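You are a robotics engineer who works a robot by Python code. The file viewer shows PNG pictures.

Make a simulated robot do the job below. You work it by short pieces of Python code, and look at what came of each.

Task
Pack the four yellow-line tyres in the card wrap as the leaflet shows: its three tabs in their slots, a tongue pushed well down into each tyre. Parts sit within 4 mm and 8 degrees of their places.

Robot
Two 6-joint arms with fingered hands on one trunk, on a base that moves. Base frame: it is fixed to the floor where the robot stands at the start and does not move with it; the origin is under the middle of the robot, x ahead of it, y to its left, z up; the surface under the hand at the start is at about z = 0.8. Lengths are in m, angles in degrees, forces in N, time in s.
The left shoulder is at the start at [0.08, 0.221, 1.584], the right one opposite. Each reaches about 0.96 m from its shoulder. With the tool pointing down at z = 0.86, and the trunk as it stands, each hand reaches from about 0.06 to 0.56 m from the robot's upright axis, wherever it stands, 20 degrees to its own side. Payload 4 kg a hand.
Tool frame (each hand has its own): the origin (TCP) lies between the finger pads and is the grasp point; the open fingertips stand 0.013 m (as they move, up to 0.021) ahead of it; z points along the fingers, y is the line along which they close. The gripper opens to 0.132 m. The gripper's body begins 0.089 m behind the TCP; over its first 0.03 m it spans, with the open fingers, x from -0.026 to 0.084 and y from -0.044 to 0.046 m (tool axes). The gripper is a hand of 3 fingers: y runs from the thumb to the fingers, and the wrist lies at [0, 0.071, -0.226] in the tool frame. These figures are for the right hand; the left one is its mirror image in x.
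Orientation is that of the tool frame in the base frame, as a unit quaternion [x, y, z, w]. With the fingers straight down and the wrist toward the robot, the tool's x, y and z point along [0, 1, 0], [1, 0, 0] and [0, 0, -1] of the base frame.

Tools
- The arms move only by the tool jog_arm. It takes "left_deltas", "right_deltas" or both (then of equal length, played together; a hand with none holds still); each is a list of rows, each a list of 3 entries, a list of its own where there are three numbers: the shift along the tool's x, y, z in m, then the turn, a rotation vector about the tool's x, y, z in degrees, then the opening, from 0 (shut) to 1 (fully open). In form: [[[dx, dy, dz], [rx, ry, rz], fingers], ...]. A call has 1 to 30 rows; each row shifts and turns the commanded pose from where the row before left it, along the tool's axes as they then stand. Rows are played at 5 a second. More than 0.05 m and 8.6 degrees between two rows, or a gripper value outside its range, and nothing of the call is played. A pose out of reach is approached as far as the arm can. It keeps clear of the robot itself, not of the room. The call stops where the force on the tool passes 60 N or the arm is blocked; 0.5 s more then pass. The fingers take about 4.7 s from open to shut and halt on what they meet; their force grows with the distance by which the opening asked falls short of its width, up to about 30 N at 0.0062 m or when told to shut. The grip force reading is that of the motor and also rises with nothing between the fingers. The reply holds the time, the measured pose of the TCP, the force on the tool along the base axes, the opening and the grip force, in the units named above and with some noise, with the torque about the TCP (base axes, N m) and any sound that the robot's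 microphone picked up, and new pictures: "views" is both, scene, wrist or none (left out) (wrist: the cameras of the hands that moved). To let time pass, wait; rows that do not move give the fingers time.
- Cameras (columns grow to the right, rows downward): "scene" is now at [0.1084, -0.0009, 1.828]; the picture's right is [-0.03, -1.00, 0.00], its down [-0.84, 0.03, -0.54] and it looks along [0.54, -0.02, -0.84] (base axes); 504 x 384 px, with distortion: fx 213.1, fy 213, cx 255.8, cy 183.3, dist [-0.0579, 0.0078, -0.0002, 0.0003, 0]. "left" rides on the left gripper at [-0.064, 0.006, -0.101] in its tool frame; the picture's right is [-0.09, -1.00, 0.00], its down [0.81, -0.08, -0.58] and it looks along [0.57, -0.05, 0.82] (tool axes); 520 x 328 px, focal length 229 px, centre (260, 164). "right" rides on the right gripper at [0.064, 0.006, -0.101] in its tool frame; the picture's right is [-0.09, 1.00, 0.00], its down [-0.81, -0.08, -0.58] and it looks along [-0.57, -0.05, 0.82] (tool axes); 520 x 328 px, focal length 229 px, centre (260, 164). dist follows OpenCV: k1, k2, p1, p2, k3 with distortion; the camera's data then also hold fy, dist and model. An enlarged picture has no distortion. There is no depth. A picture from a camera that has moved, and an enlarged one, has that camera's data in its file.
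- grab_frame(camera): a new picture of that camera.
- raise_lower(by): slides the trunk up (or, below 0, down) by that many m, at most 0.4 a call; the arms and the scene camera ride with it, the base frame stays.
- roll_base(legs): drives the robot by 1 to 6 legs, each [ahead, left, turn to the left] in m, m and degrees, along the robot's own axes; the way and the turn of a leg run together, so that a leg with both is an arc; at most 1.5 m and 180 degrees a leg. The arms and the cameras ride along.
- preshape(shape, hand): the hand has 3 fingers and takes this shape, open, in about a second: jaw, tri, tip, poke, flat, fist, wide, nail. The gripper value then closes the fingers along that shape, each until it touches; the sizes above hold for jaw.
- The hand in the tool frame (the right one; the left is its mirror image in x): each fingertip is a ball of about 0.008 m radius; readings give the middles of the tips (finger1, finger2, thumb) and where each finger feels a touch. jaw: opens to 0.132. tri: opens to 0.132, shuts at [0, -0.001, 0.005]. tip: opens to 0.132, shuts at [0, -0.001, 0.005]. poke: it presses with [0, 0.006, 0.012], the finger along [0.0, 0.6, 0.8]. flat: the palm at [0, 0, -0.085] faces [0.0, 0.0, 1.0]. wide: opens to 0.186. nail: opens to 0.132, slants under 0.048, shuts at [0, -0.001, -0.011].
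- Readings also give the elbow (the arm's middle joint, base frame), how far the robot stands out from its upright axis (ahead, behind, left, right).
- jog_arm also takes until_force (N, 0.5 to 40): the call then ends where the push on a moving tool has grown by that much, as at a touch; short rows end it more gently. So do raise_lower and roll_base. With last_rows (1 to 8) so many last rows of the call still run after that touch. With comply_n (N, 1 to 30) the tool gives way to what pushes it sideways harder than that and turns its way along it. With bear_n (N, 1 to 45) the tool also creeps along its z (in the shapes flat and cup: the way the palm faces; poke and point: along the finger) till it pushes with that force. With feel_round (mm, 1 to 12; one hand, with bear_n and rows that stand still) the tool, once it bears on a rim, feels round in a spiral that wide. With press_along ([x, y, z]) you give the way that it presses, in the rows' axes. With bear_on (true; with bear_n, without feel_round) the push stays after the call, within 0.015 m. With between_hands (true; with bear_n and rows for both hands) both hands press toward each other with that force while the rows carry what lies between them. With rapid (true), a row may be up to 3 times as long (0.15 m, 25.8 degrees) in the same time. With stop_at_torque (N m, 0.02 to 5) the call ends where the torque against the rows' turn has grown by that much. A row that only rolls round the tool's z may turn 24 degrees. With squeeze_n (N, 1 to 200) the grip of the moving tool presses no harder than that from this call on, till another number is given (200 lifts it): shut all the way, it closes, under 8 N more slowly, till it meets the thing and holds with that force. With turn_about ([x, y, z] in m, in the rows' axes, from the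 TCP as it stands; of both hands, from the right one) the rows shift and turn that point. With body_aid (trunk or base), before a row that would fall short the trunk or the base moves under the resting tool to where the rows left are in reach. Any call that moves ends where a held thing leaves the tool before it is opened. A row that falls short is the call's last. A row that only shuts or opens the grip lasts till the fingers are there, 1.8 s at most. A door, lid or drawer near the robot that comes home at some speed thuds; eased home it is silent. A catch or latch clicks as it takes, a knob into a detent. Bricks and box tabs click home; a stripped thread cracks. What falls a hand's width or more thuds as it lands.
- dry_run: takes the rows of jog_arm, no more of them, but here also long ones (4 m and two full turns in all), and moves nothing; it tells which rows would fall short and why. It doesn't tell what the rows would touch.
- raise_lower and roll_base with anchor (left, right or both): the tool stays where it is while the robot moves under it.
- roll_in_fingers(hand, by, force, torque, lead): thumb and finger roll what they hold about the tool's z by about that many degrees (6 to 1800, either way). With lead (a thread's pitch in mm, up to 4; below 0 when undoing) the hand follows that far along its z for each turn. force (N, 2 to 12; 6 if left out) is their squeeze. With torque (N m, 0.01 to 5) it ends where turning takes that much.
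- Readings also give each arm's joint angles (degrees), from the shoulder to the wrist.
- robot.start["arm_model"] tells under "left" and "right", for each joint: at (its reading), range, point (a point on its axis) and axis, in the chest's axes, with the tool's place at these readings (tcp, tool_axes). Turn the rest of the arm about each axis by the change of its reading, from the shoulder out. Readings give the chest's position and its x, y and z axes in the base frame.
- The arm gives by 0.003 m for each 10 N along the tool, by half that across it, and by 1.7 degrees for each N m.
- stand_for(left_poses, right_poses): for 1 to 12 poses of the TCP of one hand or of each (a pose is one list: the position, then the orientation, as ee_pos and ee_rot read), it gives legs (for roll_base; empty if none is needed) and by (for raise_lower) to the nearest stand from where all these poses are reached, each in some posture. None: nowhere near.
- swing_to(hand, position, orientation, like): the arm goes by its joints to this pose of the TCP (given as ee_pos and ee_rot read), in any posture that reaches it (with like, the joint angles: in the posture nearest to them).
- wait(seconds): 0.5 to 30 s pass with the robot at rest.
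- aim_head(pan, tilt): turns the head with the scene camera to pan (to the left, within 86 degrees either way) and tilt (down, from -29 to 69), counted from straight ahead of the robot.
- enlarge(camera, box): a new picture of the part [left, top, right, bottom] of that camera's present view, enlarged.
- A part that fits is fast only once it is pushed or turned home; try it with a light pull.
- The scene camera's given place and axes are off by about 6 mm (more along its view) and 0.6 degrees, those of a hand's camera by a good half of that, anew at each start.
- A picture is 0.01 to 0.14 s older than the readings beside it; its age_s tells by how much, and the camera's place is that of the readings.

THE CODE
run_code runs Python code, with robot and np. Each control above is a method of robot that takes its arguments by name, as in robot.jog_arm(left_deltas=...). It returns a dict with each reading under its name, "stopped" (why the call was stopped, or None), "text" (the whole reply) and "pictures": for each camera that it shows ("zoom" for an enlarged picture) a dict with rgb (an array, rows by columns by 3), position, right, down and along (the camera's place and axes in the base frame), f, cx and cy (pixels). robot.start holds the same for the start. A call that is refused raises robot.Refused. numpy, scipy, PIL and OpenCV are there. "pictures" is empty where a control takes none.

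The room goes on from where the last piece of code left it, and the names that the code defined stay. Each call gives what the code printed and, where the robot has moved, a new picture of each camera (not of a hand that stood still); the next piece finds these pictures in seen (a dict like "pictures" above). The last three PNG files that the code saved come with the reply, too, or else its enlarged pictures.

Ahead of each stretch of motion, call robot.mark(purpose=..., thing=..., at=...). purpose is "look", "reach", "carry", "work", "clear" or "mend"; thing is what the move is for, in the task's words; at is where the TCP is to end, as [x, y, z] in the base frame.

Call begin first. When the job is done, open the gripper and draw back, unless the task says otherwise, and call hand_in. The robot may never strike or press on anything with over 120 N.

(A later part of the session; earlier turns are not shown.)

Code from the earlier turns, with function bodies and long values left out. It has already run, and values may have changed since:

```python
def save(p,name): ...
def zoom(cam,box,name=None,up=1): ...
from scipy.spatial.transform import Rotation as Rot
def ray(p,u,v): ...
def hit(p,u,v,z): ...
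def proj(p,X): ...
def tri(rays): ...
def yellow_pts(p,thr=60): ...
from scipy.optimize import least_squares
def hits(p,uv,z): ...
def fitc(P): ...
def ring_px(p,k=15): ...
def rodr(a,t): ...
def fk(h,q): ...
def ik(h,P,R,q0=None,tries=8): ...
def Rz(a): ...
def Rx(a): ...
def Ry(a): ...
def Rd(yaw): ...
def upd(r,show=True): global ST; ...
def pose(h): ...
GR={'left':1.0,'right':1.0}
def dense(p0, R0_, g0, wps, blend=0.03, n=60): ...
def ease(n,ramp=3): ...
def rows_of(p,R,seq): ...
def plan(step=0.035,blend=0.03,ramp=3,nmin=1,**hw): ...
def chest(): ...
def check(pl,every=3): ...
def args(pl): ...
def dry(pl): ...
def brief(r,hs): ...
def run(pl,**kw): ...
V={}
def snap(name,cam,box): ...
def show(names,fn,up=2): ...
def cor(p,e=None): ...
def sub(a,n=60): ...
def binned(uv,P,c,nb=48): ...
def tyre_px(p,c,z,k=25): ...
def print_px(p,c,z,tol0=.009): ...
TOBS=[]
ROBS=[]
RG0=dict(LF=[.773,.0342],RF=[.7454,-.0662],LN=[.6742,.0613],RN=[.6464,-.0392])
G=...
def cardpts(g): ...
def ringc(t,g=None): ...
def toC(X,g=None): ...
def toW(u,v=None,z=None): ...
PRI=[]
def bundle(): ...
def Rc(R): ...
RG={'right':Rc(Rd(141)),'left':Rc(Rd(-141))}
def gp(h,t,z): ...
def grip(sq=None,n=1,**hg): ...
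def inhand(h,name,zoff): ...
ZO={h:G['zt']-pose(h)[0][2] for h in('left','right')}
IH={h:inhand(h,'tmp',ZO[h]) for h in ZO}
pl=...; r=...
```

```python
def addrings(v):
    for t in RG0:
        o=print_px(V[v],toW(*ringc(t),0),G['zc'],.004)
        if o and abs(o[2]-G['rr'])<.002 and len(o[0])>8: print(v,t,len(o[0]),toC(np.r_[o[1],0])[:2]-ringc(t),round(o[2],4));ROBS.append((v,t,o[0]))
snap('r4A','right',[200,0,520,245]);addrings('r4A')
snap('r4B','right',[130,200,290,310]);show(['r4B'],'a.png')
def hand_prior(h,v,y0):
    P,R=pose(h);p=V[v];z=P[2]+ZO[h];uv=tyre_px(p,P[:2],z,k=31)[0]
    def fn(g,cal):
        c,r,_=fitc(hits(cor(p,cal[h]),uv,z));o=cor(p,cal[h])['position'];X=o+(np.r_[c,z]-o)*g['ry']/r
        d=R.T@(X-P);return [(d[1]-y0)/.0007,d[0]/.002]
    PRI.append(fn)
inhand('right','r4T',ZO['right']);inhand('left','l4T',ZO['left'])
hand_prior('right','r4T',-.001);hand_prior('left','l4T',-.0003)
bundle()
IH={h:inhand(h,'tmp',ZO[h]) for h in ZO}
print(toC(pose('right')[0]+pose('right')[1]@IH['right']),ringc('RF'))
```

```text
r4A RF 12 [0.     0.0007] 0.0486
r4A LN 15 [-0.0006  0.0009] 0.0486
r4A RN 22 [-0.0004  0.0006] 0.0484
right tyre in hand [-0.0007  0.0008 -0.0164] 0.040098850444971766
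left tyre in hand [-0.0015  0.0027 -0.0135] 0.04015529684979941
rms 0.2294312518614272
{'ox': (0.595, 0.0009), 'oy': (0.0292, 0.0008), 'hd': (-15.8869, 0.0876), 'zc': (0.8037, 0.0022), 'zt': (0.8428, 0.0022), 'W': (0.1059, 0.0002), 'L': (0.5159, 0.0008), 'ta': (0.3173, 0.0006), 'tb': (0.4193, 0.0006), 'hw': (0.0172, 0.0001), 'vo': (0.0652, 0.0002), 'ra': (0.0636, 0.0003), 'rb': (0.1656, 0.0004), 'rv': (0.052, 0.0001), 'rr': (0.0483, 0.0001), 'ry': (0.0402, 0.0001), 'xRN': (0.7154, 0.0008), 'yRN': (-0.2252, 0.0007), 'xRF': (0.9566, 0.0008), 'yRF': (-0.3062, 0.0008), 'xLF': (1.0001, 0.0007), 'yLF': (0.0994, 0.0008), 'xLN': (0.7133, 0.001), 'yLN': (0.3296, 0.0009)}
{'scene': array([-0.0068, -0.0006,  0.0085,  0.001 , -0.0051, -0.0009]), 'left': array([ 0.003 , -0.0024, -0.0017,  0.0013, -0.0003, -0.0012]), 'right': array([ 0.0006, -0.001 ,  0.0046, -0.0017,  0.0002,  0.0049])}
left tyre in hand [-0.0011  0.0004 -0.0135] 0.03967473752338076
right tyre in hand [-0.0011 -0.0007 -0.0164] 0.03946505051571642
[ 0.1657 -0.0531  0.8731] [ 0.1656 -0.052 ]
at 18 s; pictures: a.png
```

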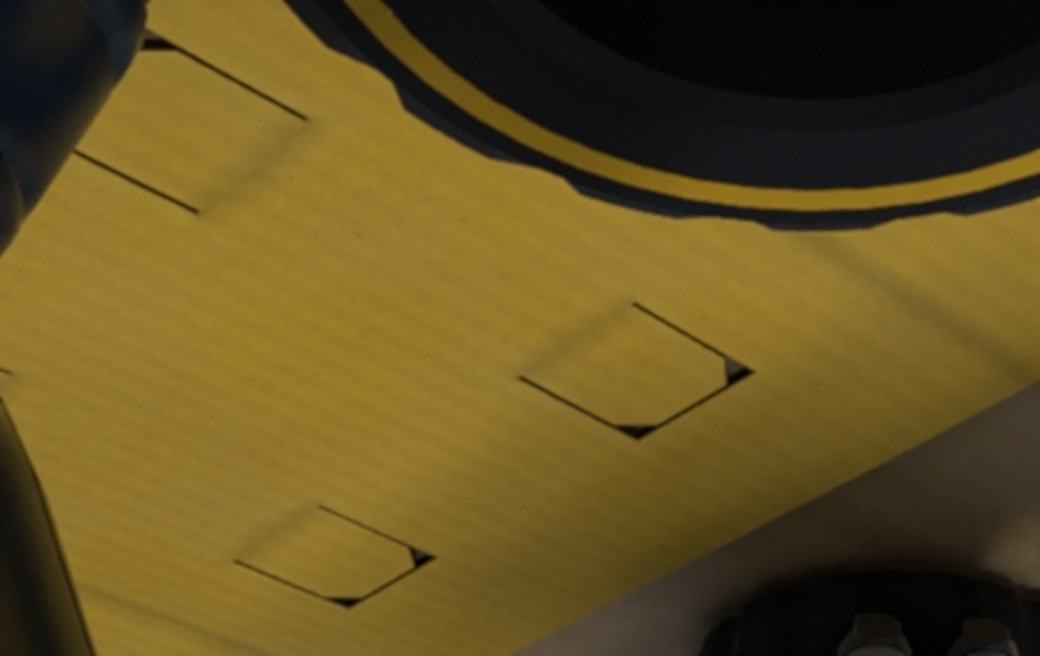

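```python
def tyre3d(p,c,z,k=31):
    o=tyre_px(p,c,z,k=k);c0=cor(p)['position'];return c0+(np.r_[o[1],z]-c0)*G['ry']/o[2]
def inhand(h):
    p=snap('tmp',h,[100,35,420,245]);P,R=pose(h);X=R.T@(tyre3d(p,P[:2],P[2]+.014)-P);print(h,'in hand',X,'card',toC(P+R@X));return X
IH={h:inhand(h) for h in ZO}
ZG={'right':.8277,'left':.8306}
tgt=toW(*ringc('RF'),0)-RG['right']@IH['right'];tgt[2]=ZG['right']+.0025
pl=plan(step=.01,ramp=2,right=[(tgt,RG['right'])])
r=run(pl,until_force=3);print(tgt)
X=inhand('right');show(['tmp'],'a.png')
```

```text
left in hand [-0.0003  0.0003 -0.0124] card [0.369  0.1766 0.843 ]
right in hand [-0.0022 -0.0008 -0.015 ] card [ 0.1665 -0.0523  0.8717]
right pos [ 0.7379 -0.0663  0.8319] F [0.2, -0.4, 1.9] T [0.1, 0.06, -0.02] gap 0.0936 gf 9.6 q [-32.0, 1.9, 0.0, 99.0, -37.9, -86.9, -110.8]
  > left_touch: [[-0.0111, 0.0482, 0.006], [0.0097, 0.0487, 0.0052], [-0.0015, -0.0495, 0.0042]]
  > right_touch: [[0.0104, 0.0485, 0.0058], [-0.0108, 0.0481, 0.0055], [-0.001, -0.0495, 0.0049]]
  > right joints allow a turn about the tool's z of: [40.0, -50.0]
[ 0.7377 -0.0667  0.8302]
right in hand [-0.0023 -0.0014 -0.0138] card [ 0.1662 -0.0518  0.8457]
at 20 s; pictures: scene, right, a.png
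```

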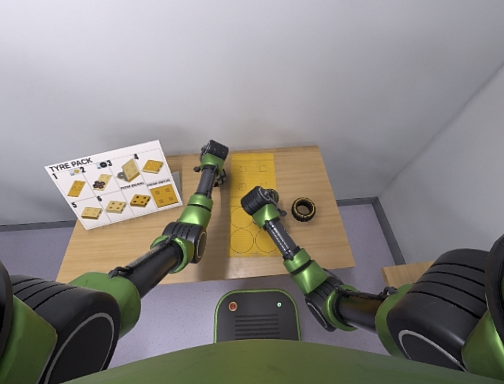

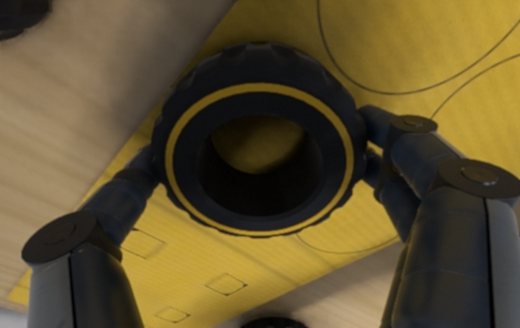

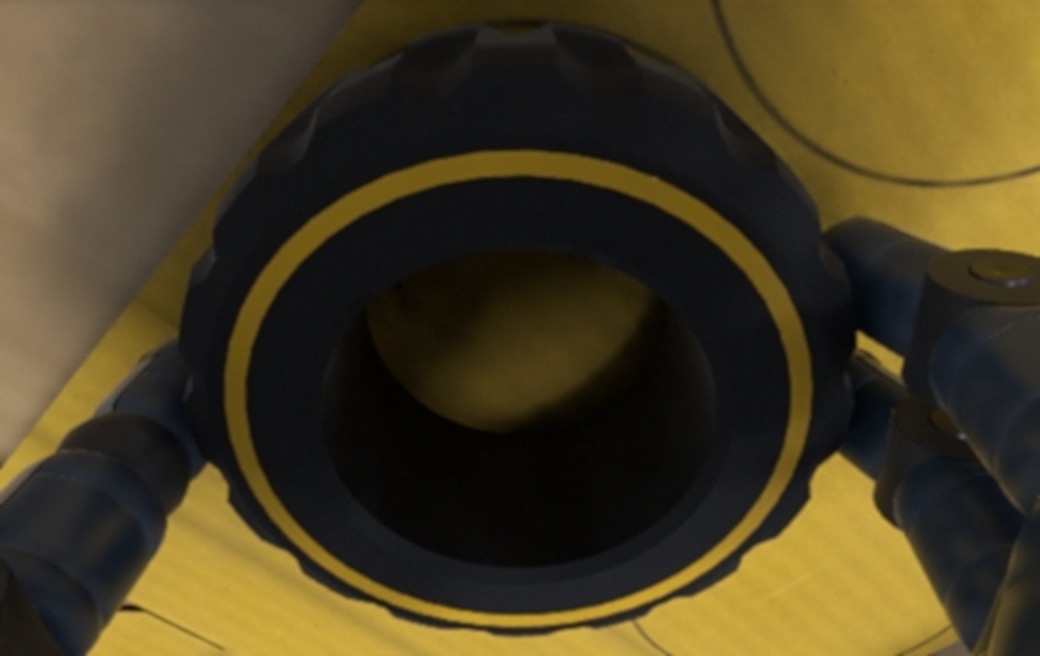

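```python
robot.mark(purpose='clear',thing='far right yellow-line tyre',at=(pose('right')[0]+[0,0,.06]).tolist())
r=grip(right=.88)
X=inhand('right')
tgt=toW(*ringc('LF'),0)-RG['left']@IH['left'];tgt[2]=ZG['left']+.003
robot.mark(purpose='carry',thing='yellow-line tyre to the far left ring',at=tgt.tolist())
pl=plan(step=.03,blend=.025,left=[(pose('left')[0]+[0,0,.07],RG['left']),(tgt+[0,0,.07],),(tgt+[0,0,.05],)],
        right=[(pose('right')[0]+[0,0,.065],RG['right'],.9),(gp('right','RN',.897),),(gp('right','RN',.831),)])
r=run(pl);print(tgt,gp('right','RN',.831))
IH['left']=inhand('left');X=inhand('right')
snap('l5A','left',[0,0,330,245]);addrings('l5A')
```

```text
right pos [ 0.7385 -0.0664  0.8291] F [-0.1, -0.3, 0.6] T [0.0, 0.01, -0.02] gap 0.1164 gf 0.0 q [-32.1, 1.8, 0.0, 98.9, -38.0, -86.8, -110.6]
  > left_mean force: [0.19, 0.04, -0.06]
  > left_touch: [[-0.0112, 0.0489, 0.0065], [0.0102, 0.0486, 0.0061], [-0.0014, -0.0489, 0.0046]]
  > right_mean force: [0.03, -0.04, 0.68]
  > right joints allow a turn about the tool's z of: [40.0, -50.0]
right in hand [-0.0009 -0.0024 -0.0184] card [ 0.1666 -0.0534  0.8475]
STOPPED: stopped in row 6 (left hand): the held thing left the tool; the commanded pose is now the measured one
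left pos [0.9266 0.0789 0.9003] F [0.8, -0.1, 0.8] T [0.0, 0.0, 0.01] gap 0.0785 gf 0.0 q [-15.6, 18.7, 0.0, 88.9, -31.6, -82.3, -129.1]
right pos [ 0.7295 -0.1289  0.8956] F [0.0, -0.1, 0.3] T [-0.02, 0.0, 0.02] gap 0.1182 gf 0.0 q [-23.1, 0.3, 0.0, 111.8, -34.8, -90.9, -124.2]
  > left joints allow a turn about the tool's z of: [40.0, -60.0]
  > right joints allow a turn about the tool's z of: [40.0, -40.0]
  > stopped in row 6 (left hand): the held thing left the tool; the commanded pose is now the measured one
[0.7689 0.0337 0.8336] [ 0.7148 -0.2244  0.831 ]
left in hand [-0.009  -0.0048 -0.0109] card [0.3034 0.1486 0.9112]
right in hand [ 0.0171  0.0026 -0.0227] card [ 0.16   -0.127   0.9183]
l5A LF 29 [-0.0001 -0.0007] 0.0488
l5A RF 14 [-0.0002 -0.002 ] 0.0489
at 23 s; pictures: scene, right, left, 071_zoom.png, 072_zoom.png, 073_zoom.png
```

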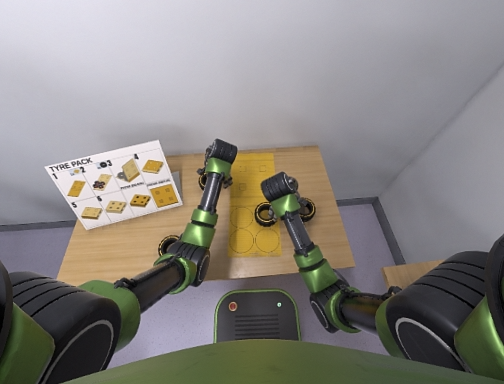

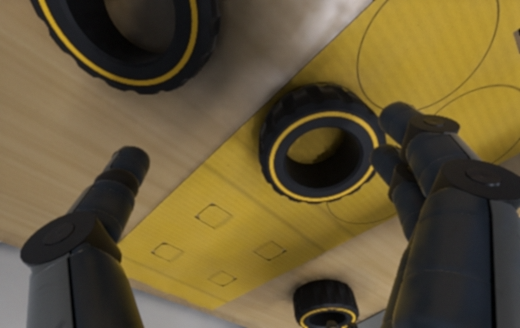

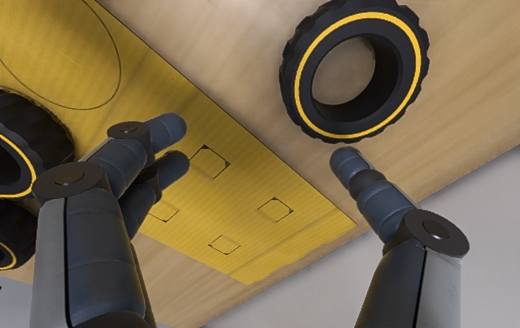

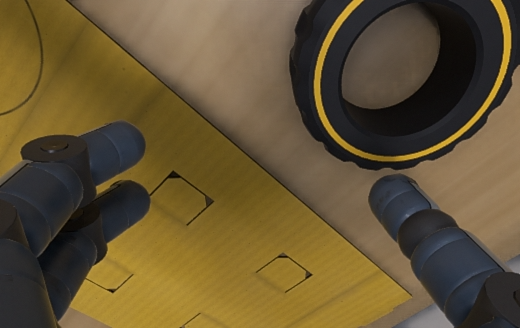

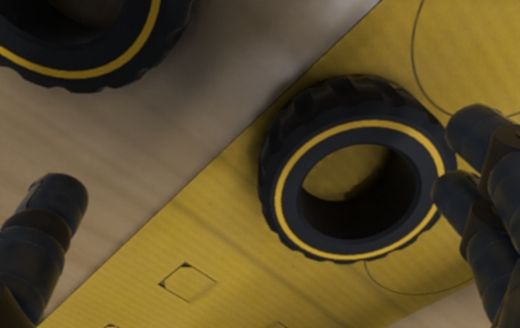

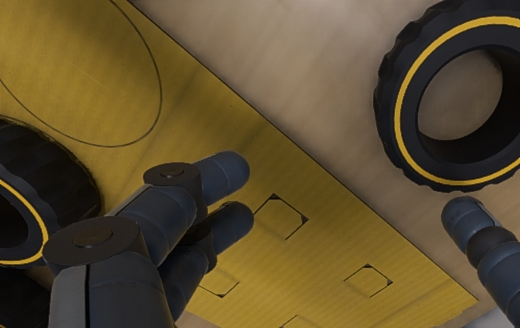

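```python
print(r['text'])
p=snap('l6LF','left',[240,0,480,152]);c=hit(cor(p),260,160,G['zt']);o=tyre_px(p,c,G['zt'],31);print(o[1:],toC(np.r_[o[1],0]));LF2=o[1]
p=snap('r6RF','right',[220,75,430,210]);o=tyre_px(p,toW(*ringc('RF'),0),G['zt']+.003,31);print(o[1:],toC(np.r_[o[1],0]),ringc('RF'))
p=snap('r6RN','right',[20,0,230,133]);o=tyre_px(p,[G['xRN'],G['yRN']],G['zt'],31);print(o[1:],G['xRN'],G['yRN'])
snap('r6X','right',[260,255,380,328]);show(['r6X'],'a.png');show(['l6LF'],'b.png');show(['r6RF'],'c.png')
```

```text
time_s: 23.5
left_ee_pos: [0.9266, 0.0789, 0.9003]
left_ee_rot: [0.834, -0.552, 0.001, -0.001]
left_contact_force: [0.8, -0.1, 0.8]
left_ft_torque: [0.0, 0.0, 0.01]
left_finger_gap: 0.0785
left_gripper_force: 0.0
left_shape: jaw
left_fingertips: [[-0.0125, 0.0473, 0.0046], [0.0116, 0.0471, 0.0044], [0.0002, -0.0479, 0.0037]]
left_joint angles: [-15.6, 18.7, 0.0, 88.9, -31.6, -82.3, -129.1]
left_elbow: [0.5711, 0.2244, 1.062]
right_ee_pos: [0.7295, -0.1289, 0.8956]
right_ee_rot: [-0.301, 0.954, 0.002, 0.0]
right_contact_force: [0.0, -0.1, 0.3]
right_ft_torque: [-0.02, 0.0, 0.02]
right_finger_gap: 0.1182
right_gripper_force: 0.0
right_shape: jaw
right_fingertips: [[0.0119, 0.0667, 0.0054], [-0.0127, 0.0671, 0.0042], [0.0002, -0.0677, 0.0036]]
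right_joint angles: [-23.1, 0.3, 0.0, 111.8, -34.8, -90.9, -124.2]
right_elbow: [0.3571, -0.1165, 1.0288]
left joints allow a turn about the tool's z of: [40.0, -60.0]
right joints allow a turn about the tool's z of: [40.0, -40.0]
trunk travel left (down, up): [-0.656, 0.184]
robot x, y, heading: [0.2999, 0.1116, -15.1]
stands out: [0.681, 0.29, 0.309, 0.315]
chest position: [0.3022, 0.1115, 1.4024]
chest axes: [[0.9655, -0.2604, -0.0027], [0.2604, 0.9655, -0.0003], [0.0026, -0.0004, 1.0]]
head pan, tilt: [-1.8, 57.4]
stopped in row 6 (left hand): the held thing left the tool; the commanded pose is now the measured one
(array([0.9768, 0.1283]), np.float64(0.04051079334912499), np.float64(0.0009251767470769423)) [0.3401 0.1998 0.    ]
(array([ 0.7405, -0.0672]), np.float64(0.040103125076843306), np.float64(0.0009853444380381277)) [ 0.1664 -0.0529  0.    ] [ 0.1656 -0.052 ]
(array([ 0.7148, -0.2247]), np.float64(0.039908148144599566), np.float64(0.0008598998023610965)) 0.7154000559223388 -0.2252242483567726
at 23 s; pictures: a.png, b.png, c.png
```

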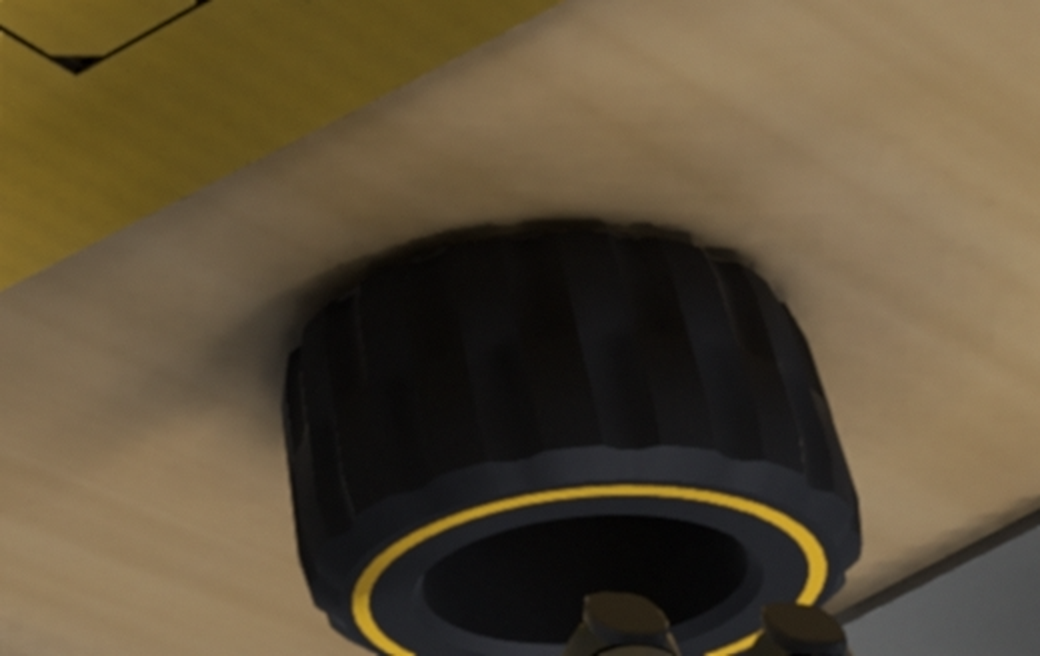

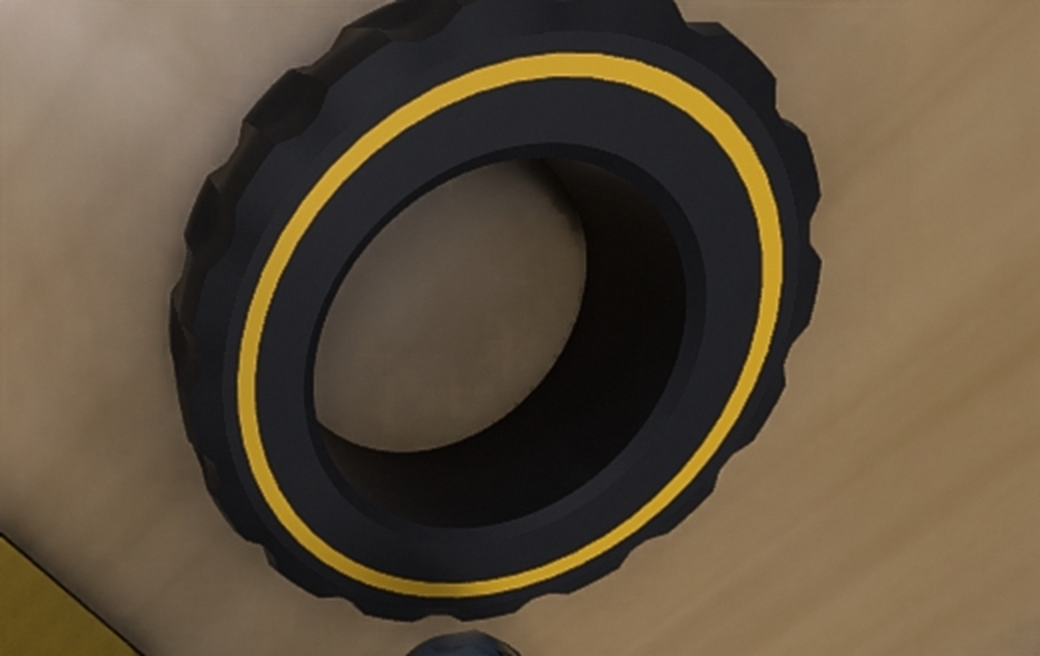

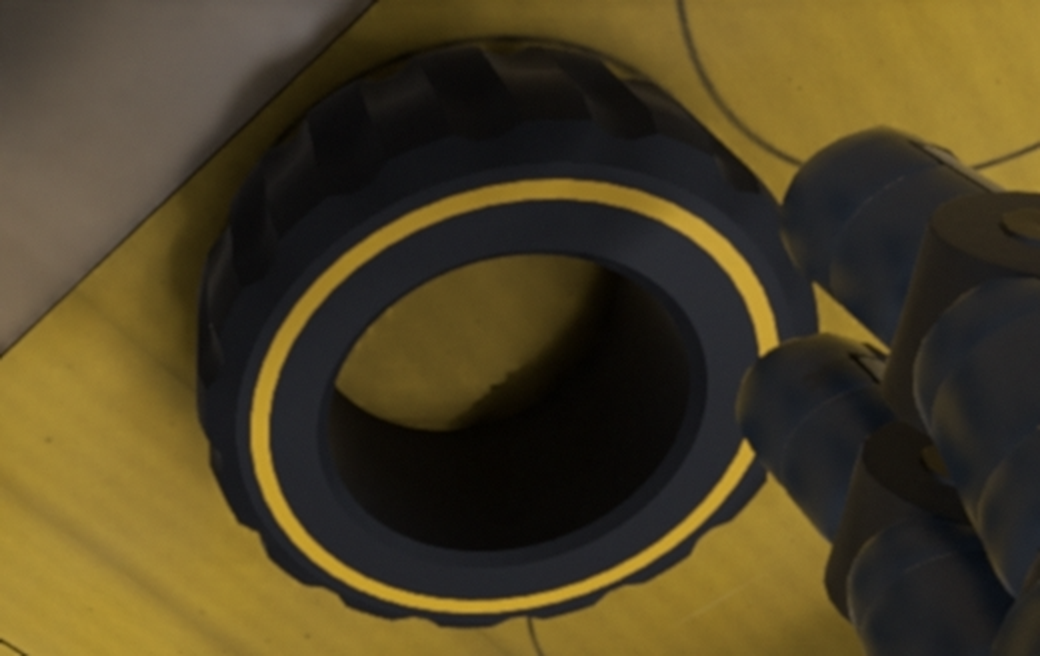

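```python
ROBS[:]=[o for o in ROBS]
POS={'LF':LF2,'RN':np.array([.7151,-.225]),'LN':np.array([G['xLN'],G['yLN']])}
RG={'right':Rc(Rd(145)),'left':Rc(Rd(-143))}
def gw(h,c,z): return np.r_[c[:2],z]+RG[h]@[0,.038,0]
robot.mark(purpose='mend',thing='the slipped yellow-line tyre, gripped by its wall',at=gw('left',POS['LF'],.833).tolist())
GR.update(left=.33,right=.33)
pl=plan(step=.009,blend=.02,left=[(gw('left',POS['LF'],.88),RG['left']),(gw('left',POS['LF'],.833),)],
        right=[(gw('right',POS['RN'],.88),RG['right']),(gw('right',POS['RN'],.833),)])
print(len(pl['left']),[round(s[0][2],3) for s in pl['right']])
r=run(pl);print(gw('left',POS['LF'],.833),gw('right',POS['RN'],.833))
```

```text
16 [np.float64(0.895), np.float64(0.894), np.float64(0.892), np.float64(0.89), np.float64(0.888), np.float64(0.887), np.float64(0.885), np.float64(0.883), np.float64(0.879), np.float64(0.874), np.float64(0.868), np.float64(0.86), np.float64(0.851), np.float64(0.842), np.float64(0.836), np.float64(0.833)]
left pos [0.9416 0.1139 0.8334] F [0.7, -0.2, -0.6] T [0.01, -0.02, 0.01] gap 0.043 gf 0.0 q [-10.9, 16.9, 0.0, 80.3, -30.2, -70.4, -129.2]
right pos [ 0.6921 -0.1945  0.833 ] F [0.8, 0.5, 0.4] T [-0.01, 0.02, -0.06] gap 0.0437 gf 0.0 q [-12.2, -8.1, 0.0, 109.9, -29.9, -74.7, -130.7]
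  > left joints allow a turn about the tool's z of: [30.0, -90.0]
  > right joints allow a turn about the tool's z of: [60.0, -30.0]
[0.9414 0.1146 0.833 ] [ 0.6911 -0.1955  0.833 ]
at 27 s; pictures: scene, right, left
```

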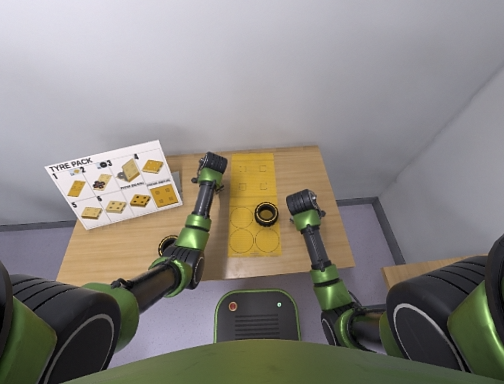

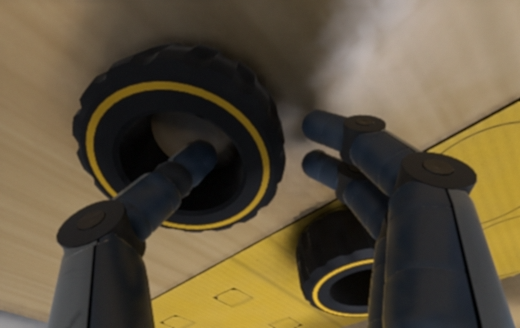

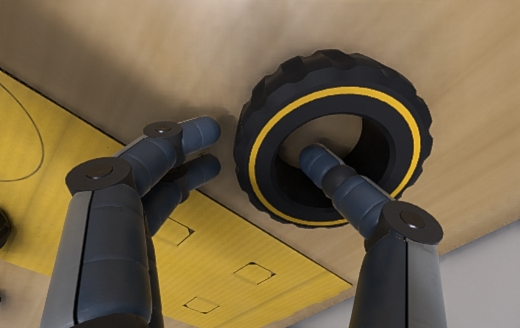

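```python
r=grip(sq=15,left=.05,right=.05)
def inhand(h):
    p=snap('tmp',h,[170,35,500,245] if h=='left' else [20,35,350,245]);P,R=pose(h);X=R.T@(tyre3d(p,(P+R@[0,-.038,0])[:2],P[2]+.011)-P);print(h,'in hand',X,'card',toC(P+R@X));return X
IH={h:inhand(h) for h in ZO};ZG={h:pose(h)[0][2] for h in ZO}
```

```text
left pos [0.9416 0.1139 0.8334] F [-0.9, -1.0, 0.0] T [-0.03, 0.04, 0.0] gap 0.0183 gf 15.0 q [-10.9, 16.9, 0.0, 80.3, -30.1, -70.4, -129.2]
right pos [ 0.6916 -0.1945  0.8328] F [0.2, -0.5, -0.9] T [0.03, 0.03, 0.0] gap 0.0149 gf 14.9 q [-12.2, -8.2, 0.0, 109.9, -29.8, -74.6, -130.7]
  > left_mean force: [0.14, -0.1, -0.03]
  > left_touch: [[-0.0105, 0.0107, 0.0035], [0.0089, 0.0116, 0.0055], [0.0001, -0.0094, 0.0034]]
  > right_mean force: [0.14, -0.19, -0.09]
  > right_touch: [[0.01, 0.0107, 0.0056], [-0.0107, 0.0109, 0.0049], [-0.0011, -0.0078, 0.0041]]
  > left joints allow a turn about the tool's z of: [30.0, -90.0]
  > right joints allow a turn about the tool's z of: [60.0, -30.0]
left in hand [ 0.0003 -0.0391 -0.0121] card [0.3415 0.1998 0.8454]
right in hand [ 0.0019 -0.0385 -0.0135] card [ 0.1845 -0.2125  0.8463]
at 29 s; pictures: scene, right, left, 082_zoom.png, 083_zoom.png
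```

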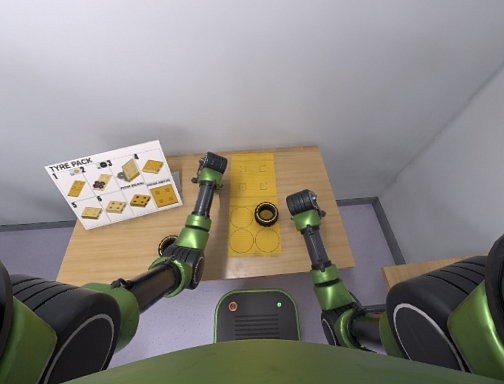

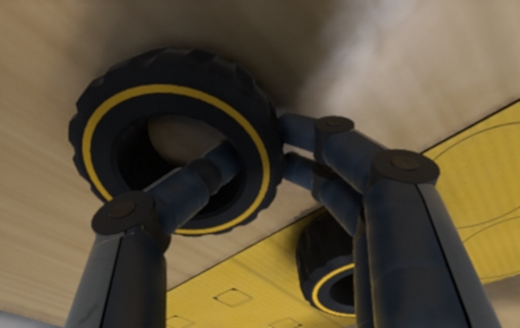

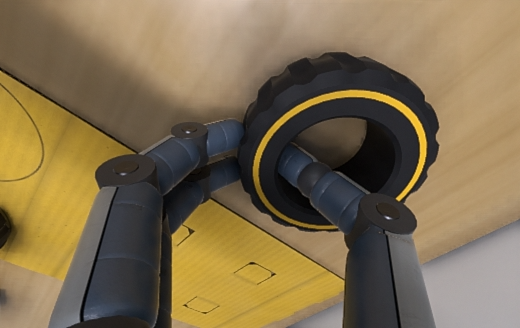

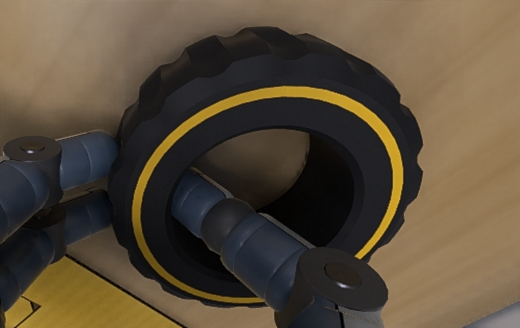

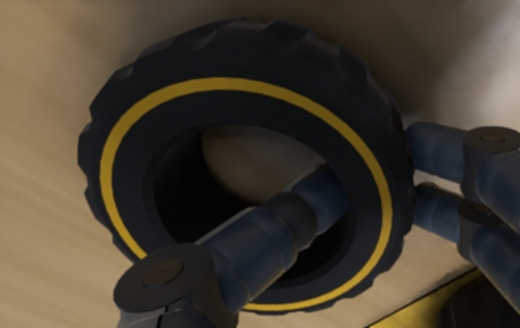

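```python
RG['left']=Rc(Rd(-150))
def place_t(h,t,dz=0):
    x=toW(*ringc(t),0)-RG[h]@IH[h];x[2]=ZG[h]+.003+dz;return x
tgt=place_t('left','LF')
robot.mark(purpose='carry',thing='yellow-line tyre to the far left ring',at=tgt.tolist())
off=Rz(G['hd'])@np.array([.003,.005,.018])
pl=plan(step=.025,blend=.025,left=[(pose('left')[0]+[0,0,.03],),(tgt+off+[.02,0,.01],RG['left']),(tgt+off,)])
d=robot.dry_run(**args(pl));print(d['text'])
def tyre_pose(p,c,z):
    uv,c2,r2,_=tyre_px(p,c,z,k=31);q=cor(p);o=q['position']
    D=hits(q,uv,0)-o
    def f(x):
        n=np.array([x[3],x[4],1.]);P=o+D*(((x[:3]-o)@n)/(D@n))[:,None];return np.linalg.norm(P-x[:3],axis=1)-G['ry']
    s=least_squares(f,np.r_[c2,z,0,0]);return s.x[:3],np.degrees(s.x[3:])
if 'every row' in d['text']:
    r=run(pl);IH['left']=inhand('left');P,R=pose('left');X,tl=tyre_pose(V['tmp'],(P+R@IH['left'])[:2],P[2]+.012);print(toC(X),tl)
    snap('l7A','left',[0,0,330,208]);addrings('l7A')
```

```text
every row is in reach
left fingertips at the last pose, as now bent (base frame): [[0.715, 0.038, 0.849], [0.722, 0.015, 0.849], [0.749, 0.034, 0.851]]
left pos [0.7348 0.031  0.854 ] F [0.6, -0.5, 0.2] T [0.02, 0.05, 0.02] gap 0.0179 gf 15.1 q [-36.7, -1.4, 0.0, 106.5, -36.2, -86.6, -117.9]
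  > left_touch: [[-0.0106, 0.0109, 0.0041], [0.0088, 0.0113, 0.005], [-0.0001, -0.0082, 0.0033]]
  > right_touch: [[0.0098, 0.0115, 0.0049], [-0.0111, 0.0111, 0.0051], [-0.0011, -0.0073, 0.0041]]
  > left joints allow a turn about the tool's z of: [50.0, -40.0]
left in hand [ 0.0021 -0.0381 -0.0125] card [0.168  0.0571 0.8668]
[0.1684 0.0568 0.8664] [-1.4821  0.9254]
l7A LF 11 [ 0.0018 -0.002 ] 0.0485
l7A LN 30 [ 0.0014 -0.002 ] 0.0486
l7A RN 26 [ 0.0012 -0.0025] 0.0486
at 32 s; pictures: scene, left, 087_zoom.png, 088_zoom.png
```

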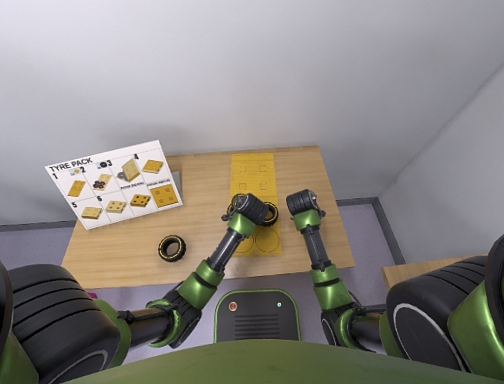

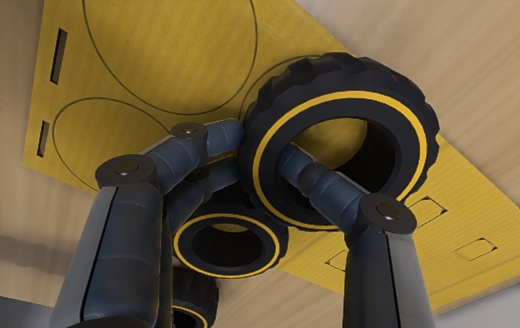

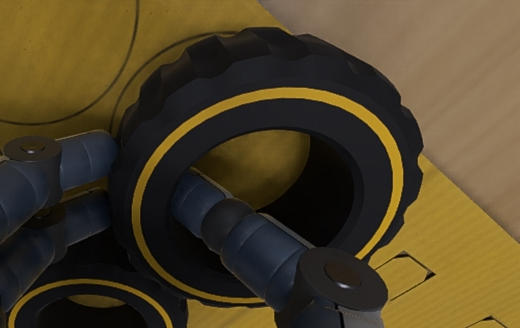

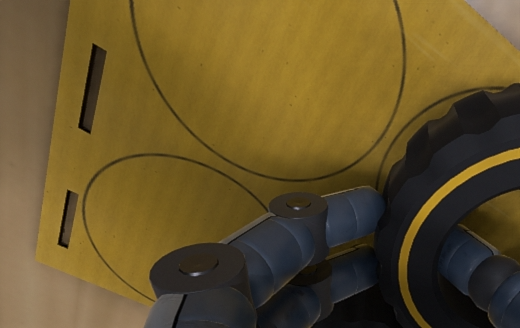

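```python
snap('l7S','left',[0,15,200,185]);show(['l7S'],'a.png')
tgt=pose('left')[0]+Rz(G['hd'])@np.array([-.001,-.0065,0]);tgt[2]=.8355
pl=plan(step=.008,ramp=2,blend=.005,left=[(tgt+[0,0,.008],),(tgt,)])
r=run(pl,until_force=3);print(tgt)
X=inhand('left')
def ringoff(h):
    p=snap('tmp2',h,[0,0,330,208] if h=='left' else [190,0,520,208])
    for t in RG0:
        o=print_px(p,toW(*ringc(t),0),G['zc'],.004)
        if o and abs(o[2]-G['rr'])<.002 and len(o[0])>8: print(t,len(o[0]),toC(np.r_[o[1],0])[:2]-ringc(t),round(o[2],4))
ringoff('left');show(['tmp'],'b.png')
```

```text
left pos [0.7311 0.0245 0.8361] F [0.6, -0.6, -0.8] T [0.02, 0.02, -0.01] gap 0.0179 gf 14.5 q [-37.6, -1.3, 0.0, 103.2, -36.6, -84.6, -115.5]
  > left_touch: [[-0.0114, 0.0119, 0.0038], [0.0096, 0.0103, 0.0052], [-0.0007, -0.0091, 0.0029]]
  > right_touch: [[0.01, 0.0098, 0.0046], [-0.0109, 0.0091, 0.0053], [0.0002, -0.0095, 0.0044]]
  > left joints allow a turn about the tool's z of: [50.0, -50.0]
[0.7321 0.025  0.8355]
left in hand [-0.0003 -0.0395 -0.0122] card [0.1663 0.0526 0.8485]
LN 29 [ 0.0005 -0.0002] 0.0486
RN 27 [ 0.0004 -0.0005] 0.0485
at 33 s; pictures: scene, left, a.png, b.png
```

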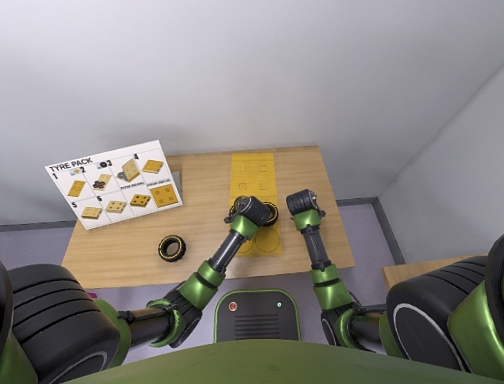

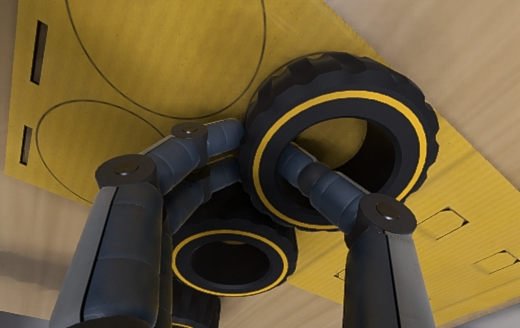

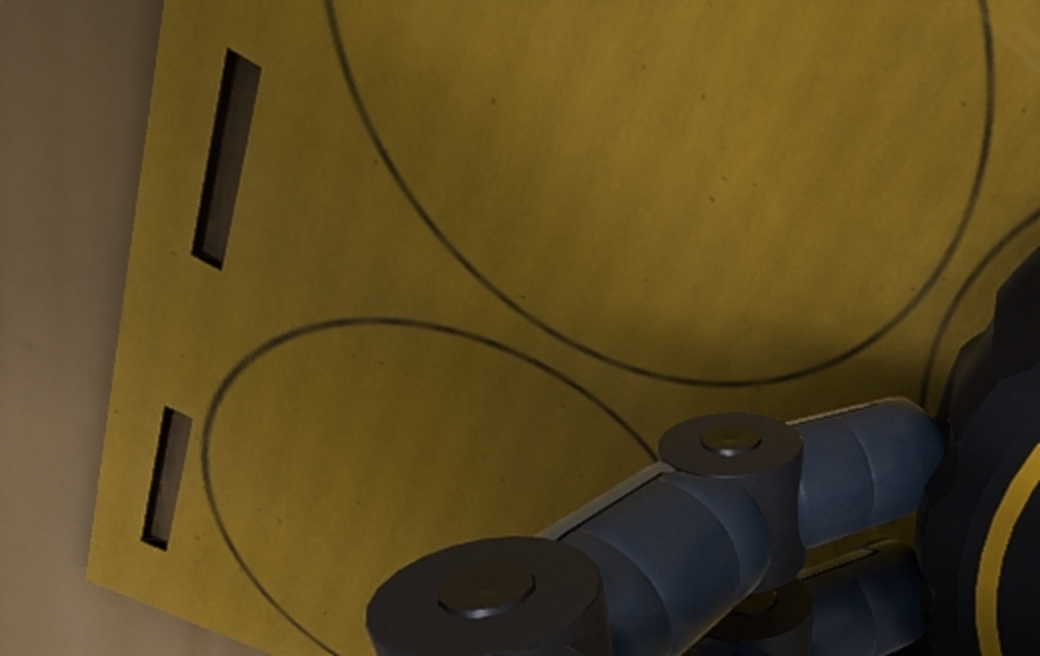

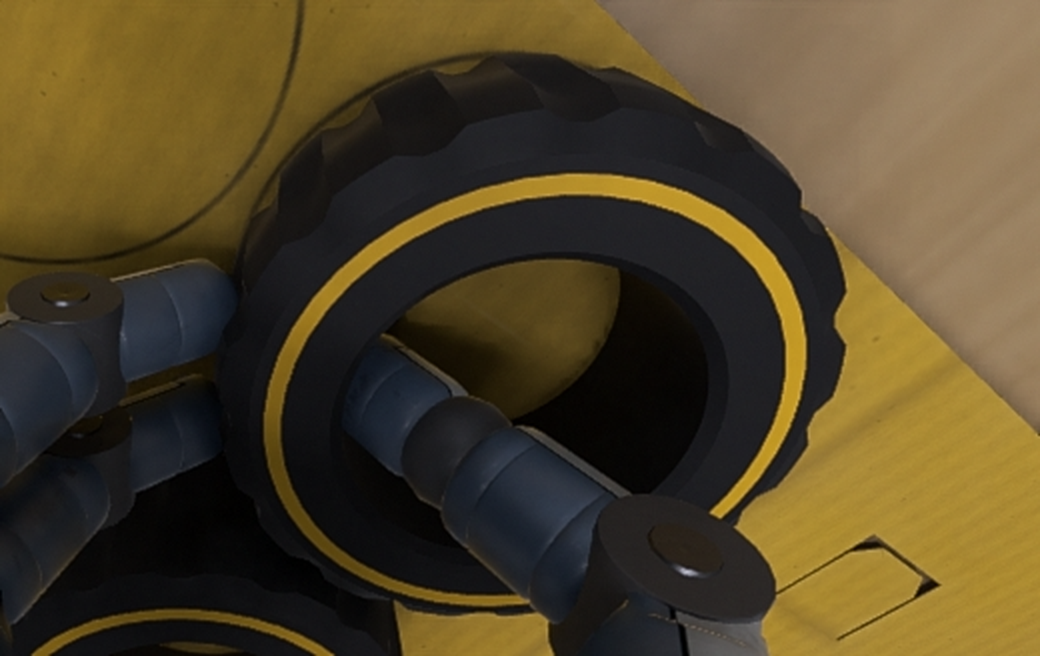

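```python
print([toC(hit(cor(V['l7S']),u/2,v/2,G['zc']))[:2] for u,v in[(228,47),(262,67),(221,270),(191,254),(166,406),(192,418),(166,551),(141,542),(86,579)]])
robot.mark(purpose='clear',thing='far left yellow-line tyre',at=(pose('left')[0]+[0,0,.05]).tolist())
r=upd(robot.jog_arm(left_deltas=[[[0,0,.0015],[0,0,0],.05],[[0,0,0],[0,0,0],.3]]));GR['left']=.3;brief(r,['left'])
X=inhand('left')
RG['right']=Rc(Rd(150));tgt=place_t('right','RN')
robot.mark(purpose='carry',thing='yellow-line tyre to the near right ring',at=tgt.tolist())
def cv_(u,v,z): return Rz(G['hd'])@np.array([u,v,z])
Rl=RG['left'];RG['left']=Rc(Rd(-140))
pl=plan(step=.035,blend=.025,right=[(pose('right')[0]+[0,0,.03],),(tgt+cv_(0,-.11,.027),RG['right']),(tgt+cv_(-.006,-.002,.018),)],
   left=[(pose('left')[0]+[0,0,.055],),(gw('left',POS['LN'],.89),RG['left'],.33),(gw('left',POS['LN'],.875),)])
d=robot.dry_run(**args(pl));print(d['text'])
if 'every row' in d['text']:
    r=run(pl);IH['right']=inhand('right');ringoff('right')
    p=snap('l8LN','left',[170,0,500,208]);o=tyre_px(p,POS['LN'],G['zt']+.001,31);print(o[1:],POS['LN'])
```

```text
[array([0.0092, 0.0165]), array([0.0139, 0.0166]), array([ 0.0137, -0.0203]), array([ 0.0091, -0.0203]), array([ 0.0093, -0.0539]), array([ 0.0136, -0.0538]), array([ 0.0136, -0.0904]), array([ 0.0091, -0.0909]), array([ 0.0008, -0.1082])]
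left pos [0.7309 0.0242 0.834 ] F [-1.1, 0.9, 0.0] T [0.0, 0.01, 0.0] gap 0.0403 gf 0.0 q [-37.7, -1.3, 0.0, 103.0, -36.7, -84.4, -115.2]
  > right_touch: [[0.01, 0.0102, 0.0049], [-0.0113, 0.01, 0.0047], [-0.0007, -0.0079, 0.0036]]
  > left joints allow a turn about the tool's z of: [50.0, -50.0]
left in hand [-0.0001 -0.0387 -0.0123] card [0.1656 0.0517 0.8465]
every row is in reach
left fingertips at the last pose, as now bent (base frame): [[0.651, 0.314, 0.87], [0.661, 0.292, 0.87], [0.706, 0.325, 0.871]]
right fingertips at the last pose, as now bent (base frame): [[0.59, -0.007, 0.848], [0.607, 0.009, 0.848], [0.62, -0.021, 0.849]]
right pos [ 0.609  -0.0102  0.854 ] F [-0.8, 1.1, 0.4] T [0.01, -0.02, 0.0] gap 0.0141 gf 15.2 q [-49.6, -13.5, 0.0, 118.0, -39.8, -94.8, -106.9]
left pos [0.68   0.3149 0.8754] F [0.4, 0.3, 0.2] T [-0.01, 0.01, 0.01] gap 0.0444 gf 0.0 q [9.5, -30.8, 0.0, 133.8, -19.8, -68.4, -148.8]
  > right_touch: [[0.0094, 0.0114, 0.0047], [-0.0111, 0.01, 0.0055], [-0.0011, -0.009, 0.004]]
  > left joints allow a turn about the tool's z of: [0.0, -70.0]
  > right joints allow a turn about the tool's z of: [30.0, -60.0]
right in hand [-0.0005 -0.0385 -0.0107] card [ 0.058  -0.0527  0.8649]
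(array([0.7127, 0.3298]), np.float64(0.039904137783003384), np.float64(0.0009038535735086217)) [0.7133 0.3296]
at 38 s; pictures: scene, right, left, 099_zoom.png, 100_zoom.png, 101_zoom.png
```

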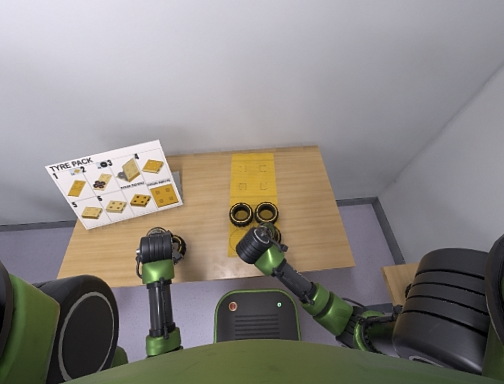

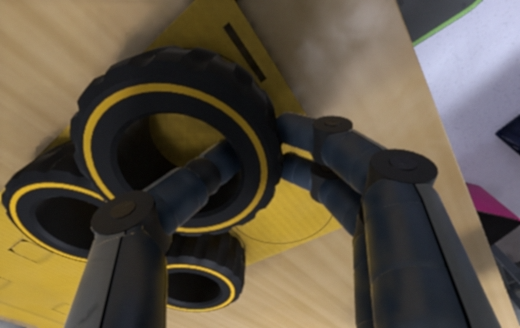

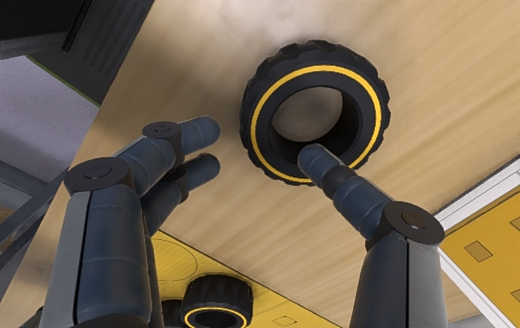

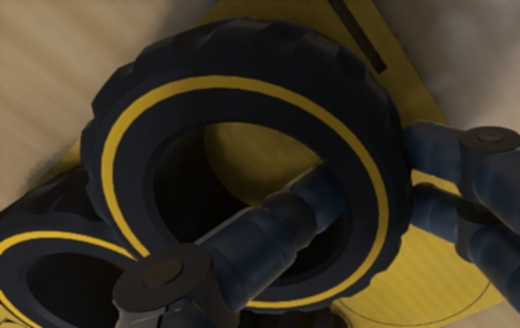

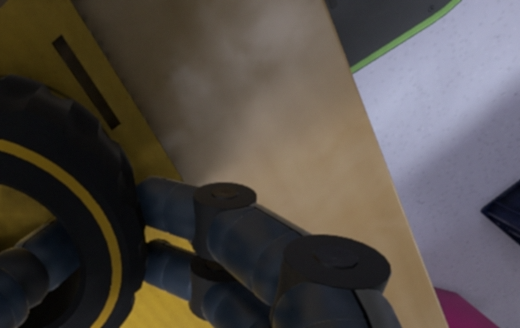

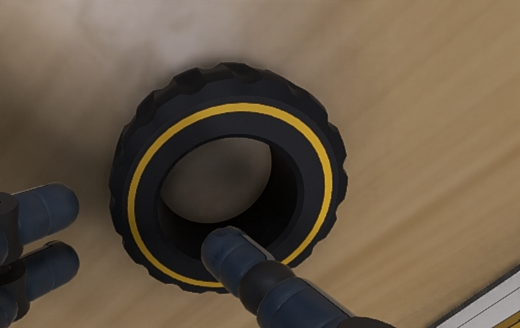

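```python
sc=np.array([toC(hit(cor(V['tmp2']),u,v,G['zc']))[:2] for u,v in[(52,42),(63,35),(121,125),(110,131)]]);print(sc,sc.mean(0))
off=np.clip(sc.mean(0)-[.0102,-.0703],-.0015,.0015);print(off)
tgt=pose('right')[0]+cv_(.0636-.058+off[0]*.7,-.052+.0527+off[1]*.7,0);tgt[2]=.8345
pl=plan(step=.012,ramp=2,blend=.005,right=[(tgt+[0,0,.008],),(tgt,)],left=[(gw('left',POS['LN'],.833),RG['left'])])
r=run(pl);print(tgt)
X=inhand('right');snap('tmp2','right',[160,0,360,126]);show(['tmp2'],'a.png')
```

```text
[[ 0.012  -0.0877]
 [ 0.0075 -0.087 ]
 [ 0.0082 -0.0505]
 [ 0.0131 -0.0511]] [ 0.0102 -0.0691]
[-0.      0.0012]
right pos [ 0.6149 -0.0109  0.8352] F [1.5, 1.3, 0.7] T [0.03, 0.01, 0.03] gap 0.0141 gf 15.1 q [-48.8, -13.2, 0.0, 114.7, -39.5, -92.0, -105.5]
left pos [0.6787 0.3145 0.8313] F [0.5, 0.4, 0.1] T [0.0, 0.0, 0.0] gap 0.0444 gf 0.1 q [8.7, -31.7, 0.0, 126.9, -22.0, -60.9, -144.8]
  > right_touch: [[0.0097, 0.0109, 0.0047], [-0.0105, 0.0099, 0.0055], [-0.0001, -0.009, 0.0036]]
  > left joints allow a turn about the tool's z of: [10.0, -80.0]
  > right joints allow a turn about the tool's z of: [30.0, -60.0]
[ 0.6148 -0.0102  0.8345]
right in hand [ 0.0003 -0.0389 -0.0122] card [ 0.0637 -0.0527  0.8476]
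at 40 s; pictures: scene, right, left, a.png
```

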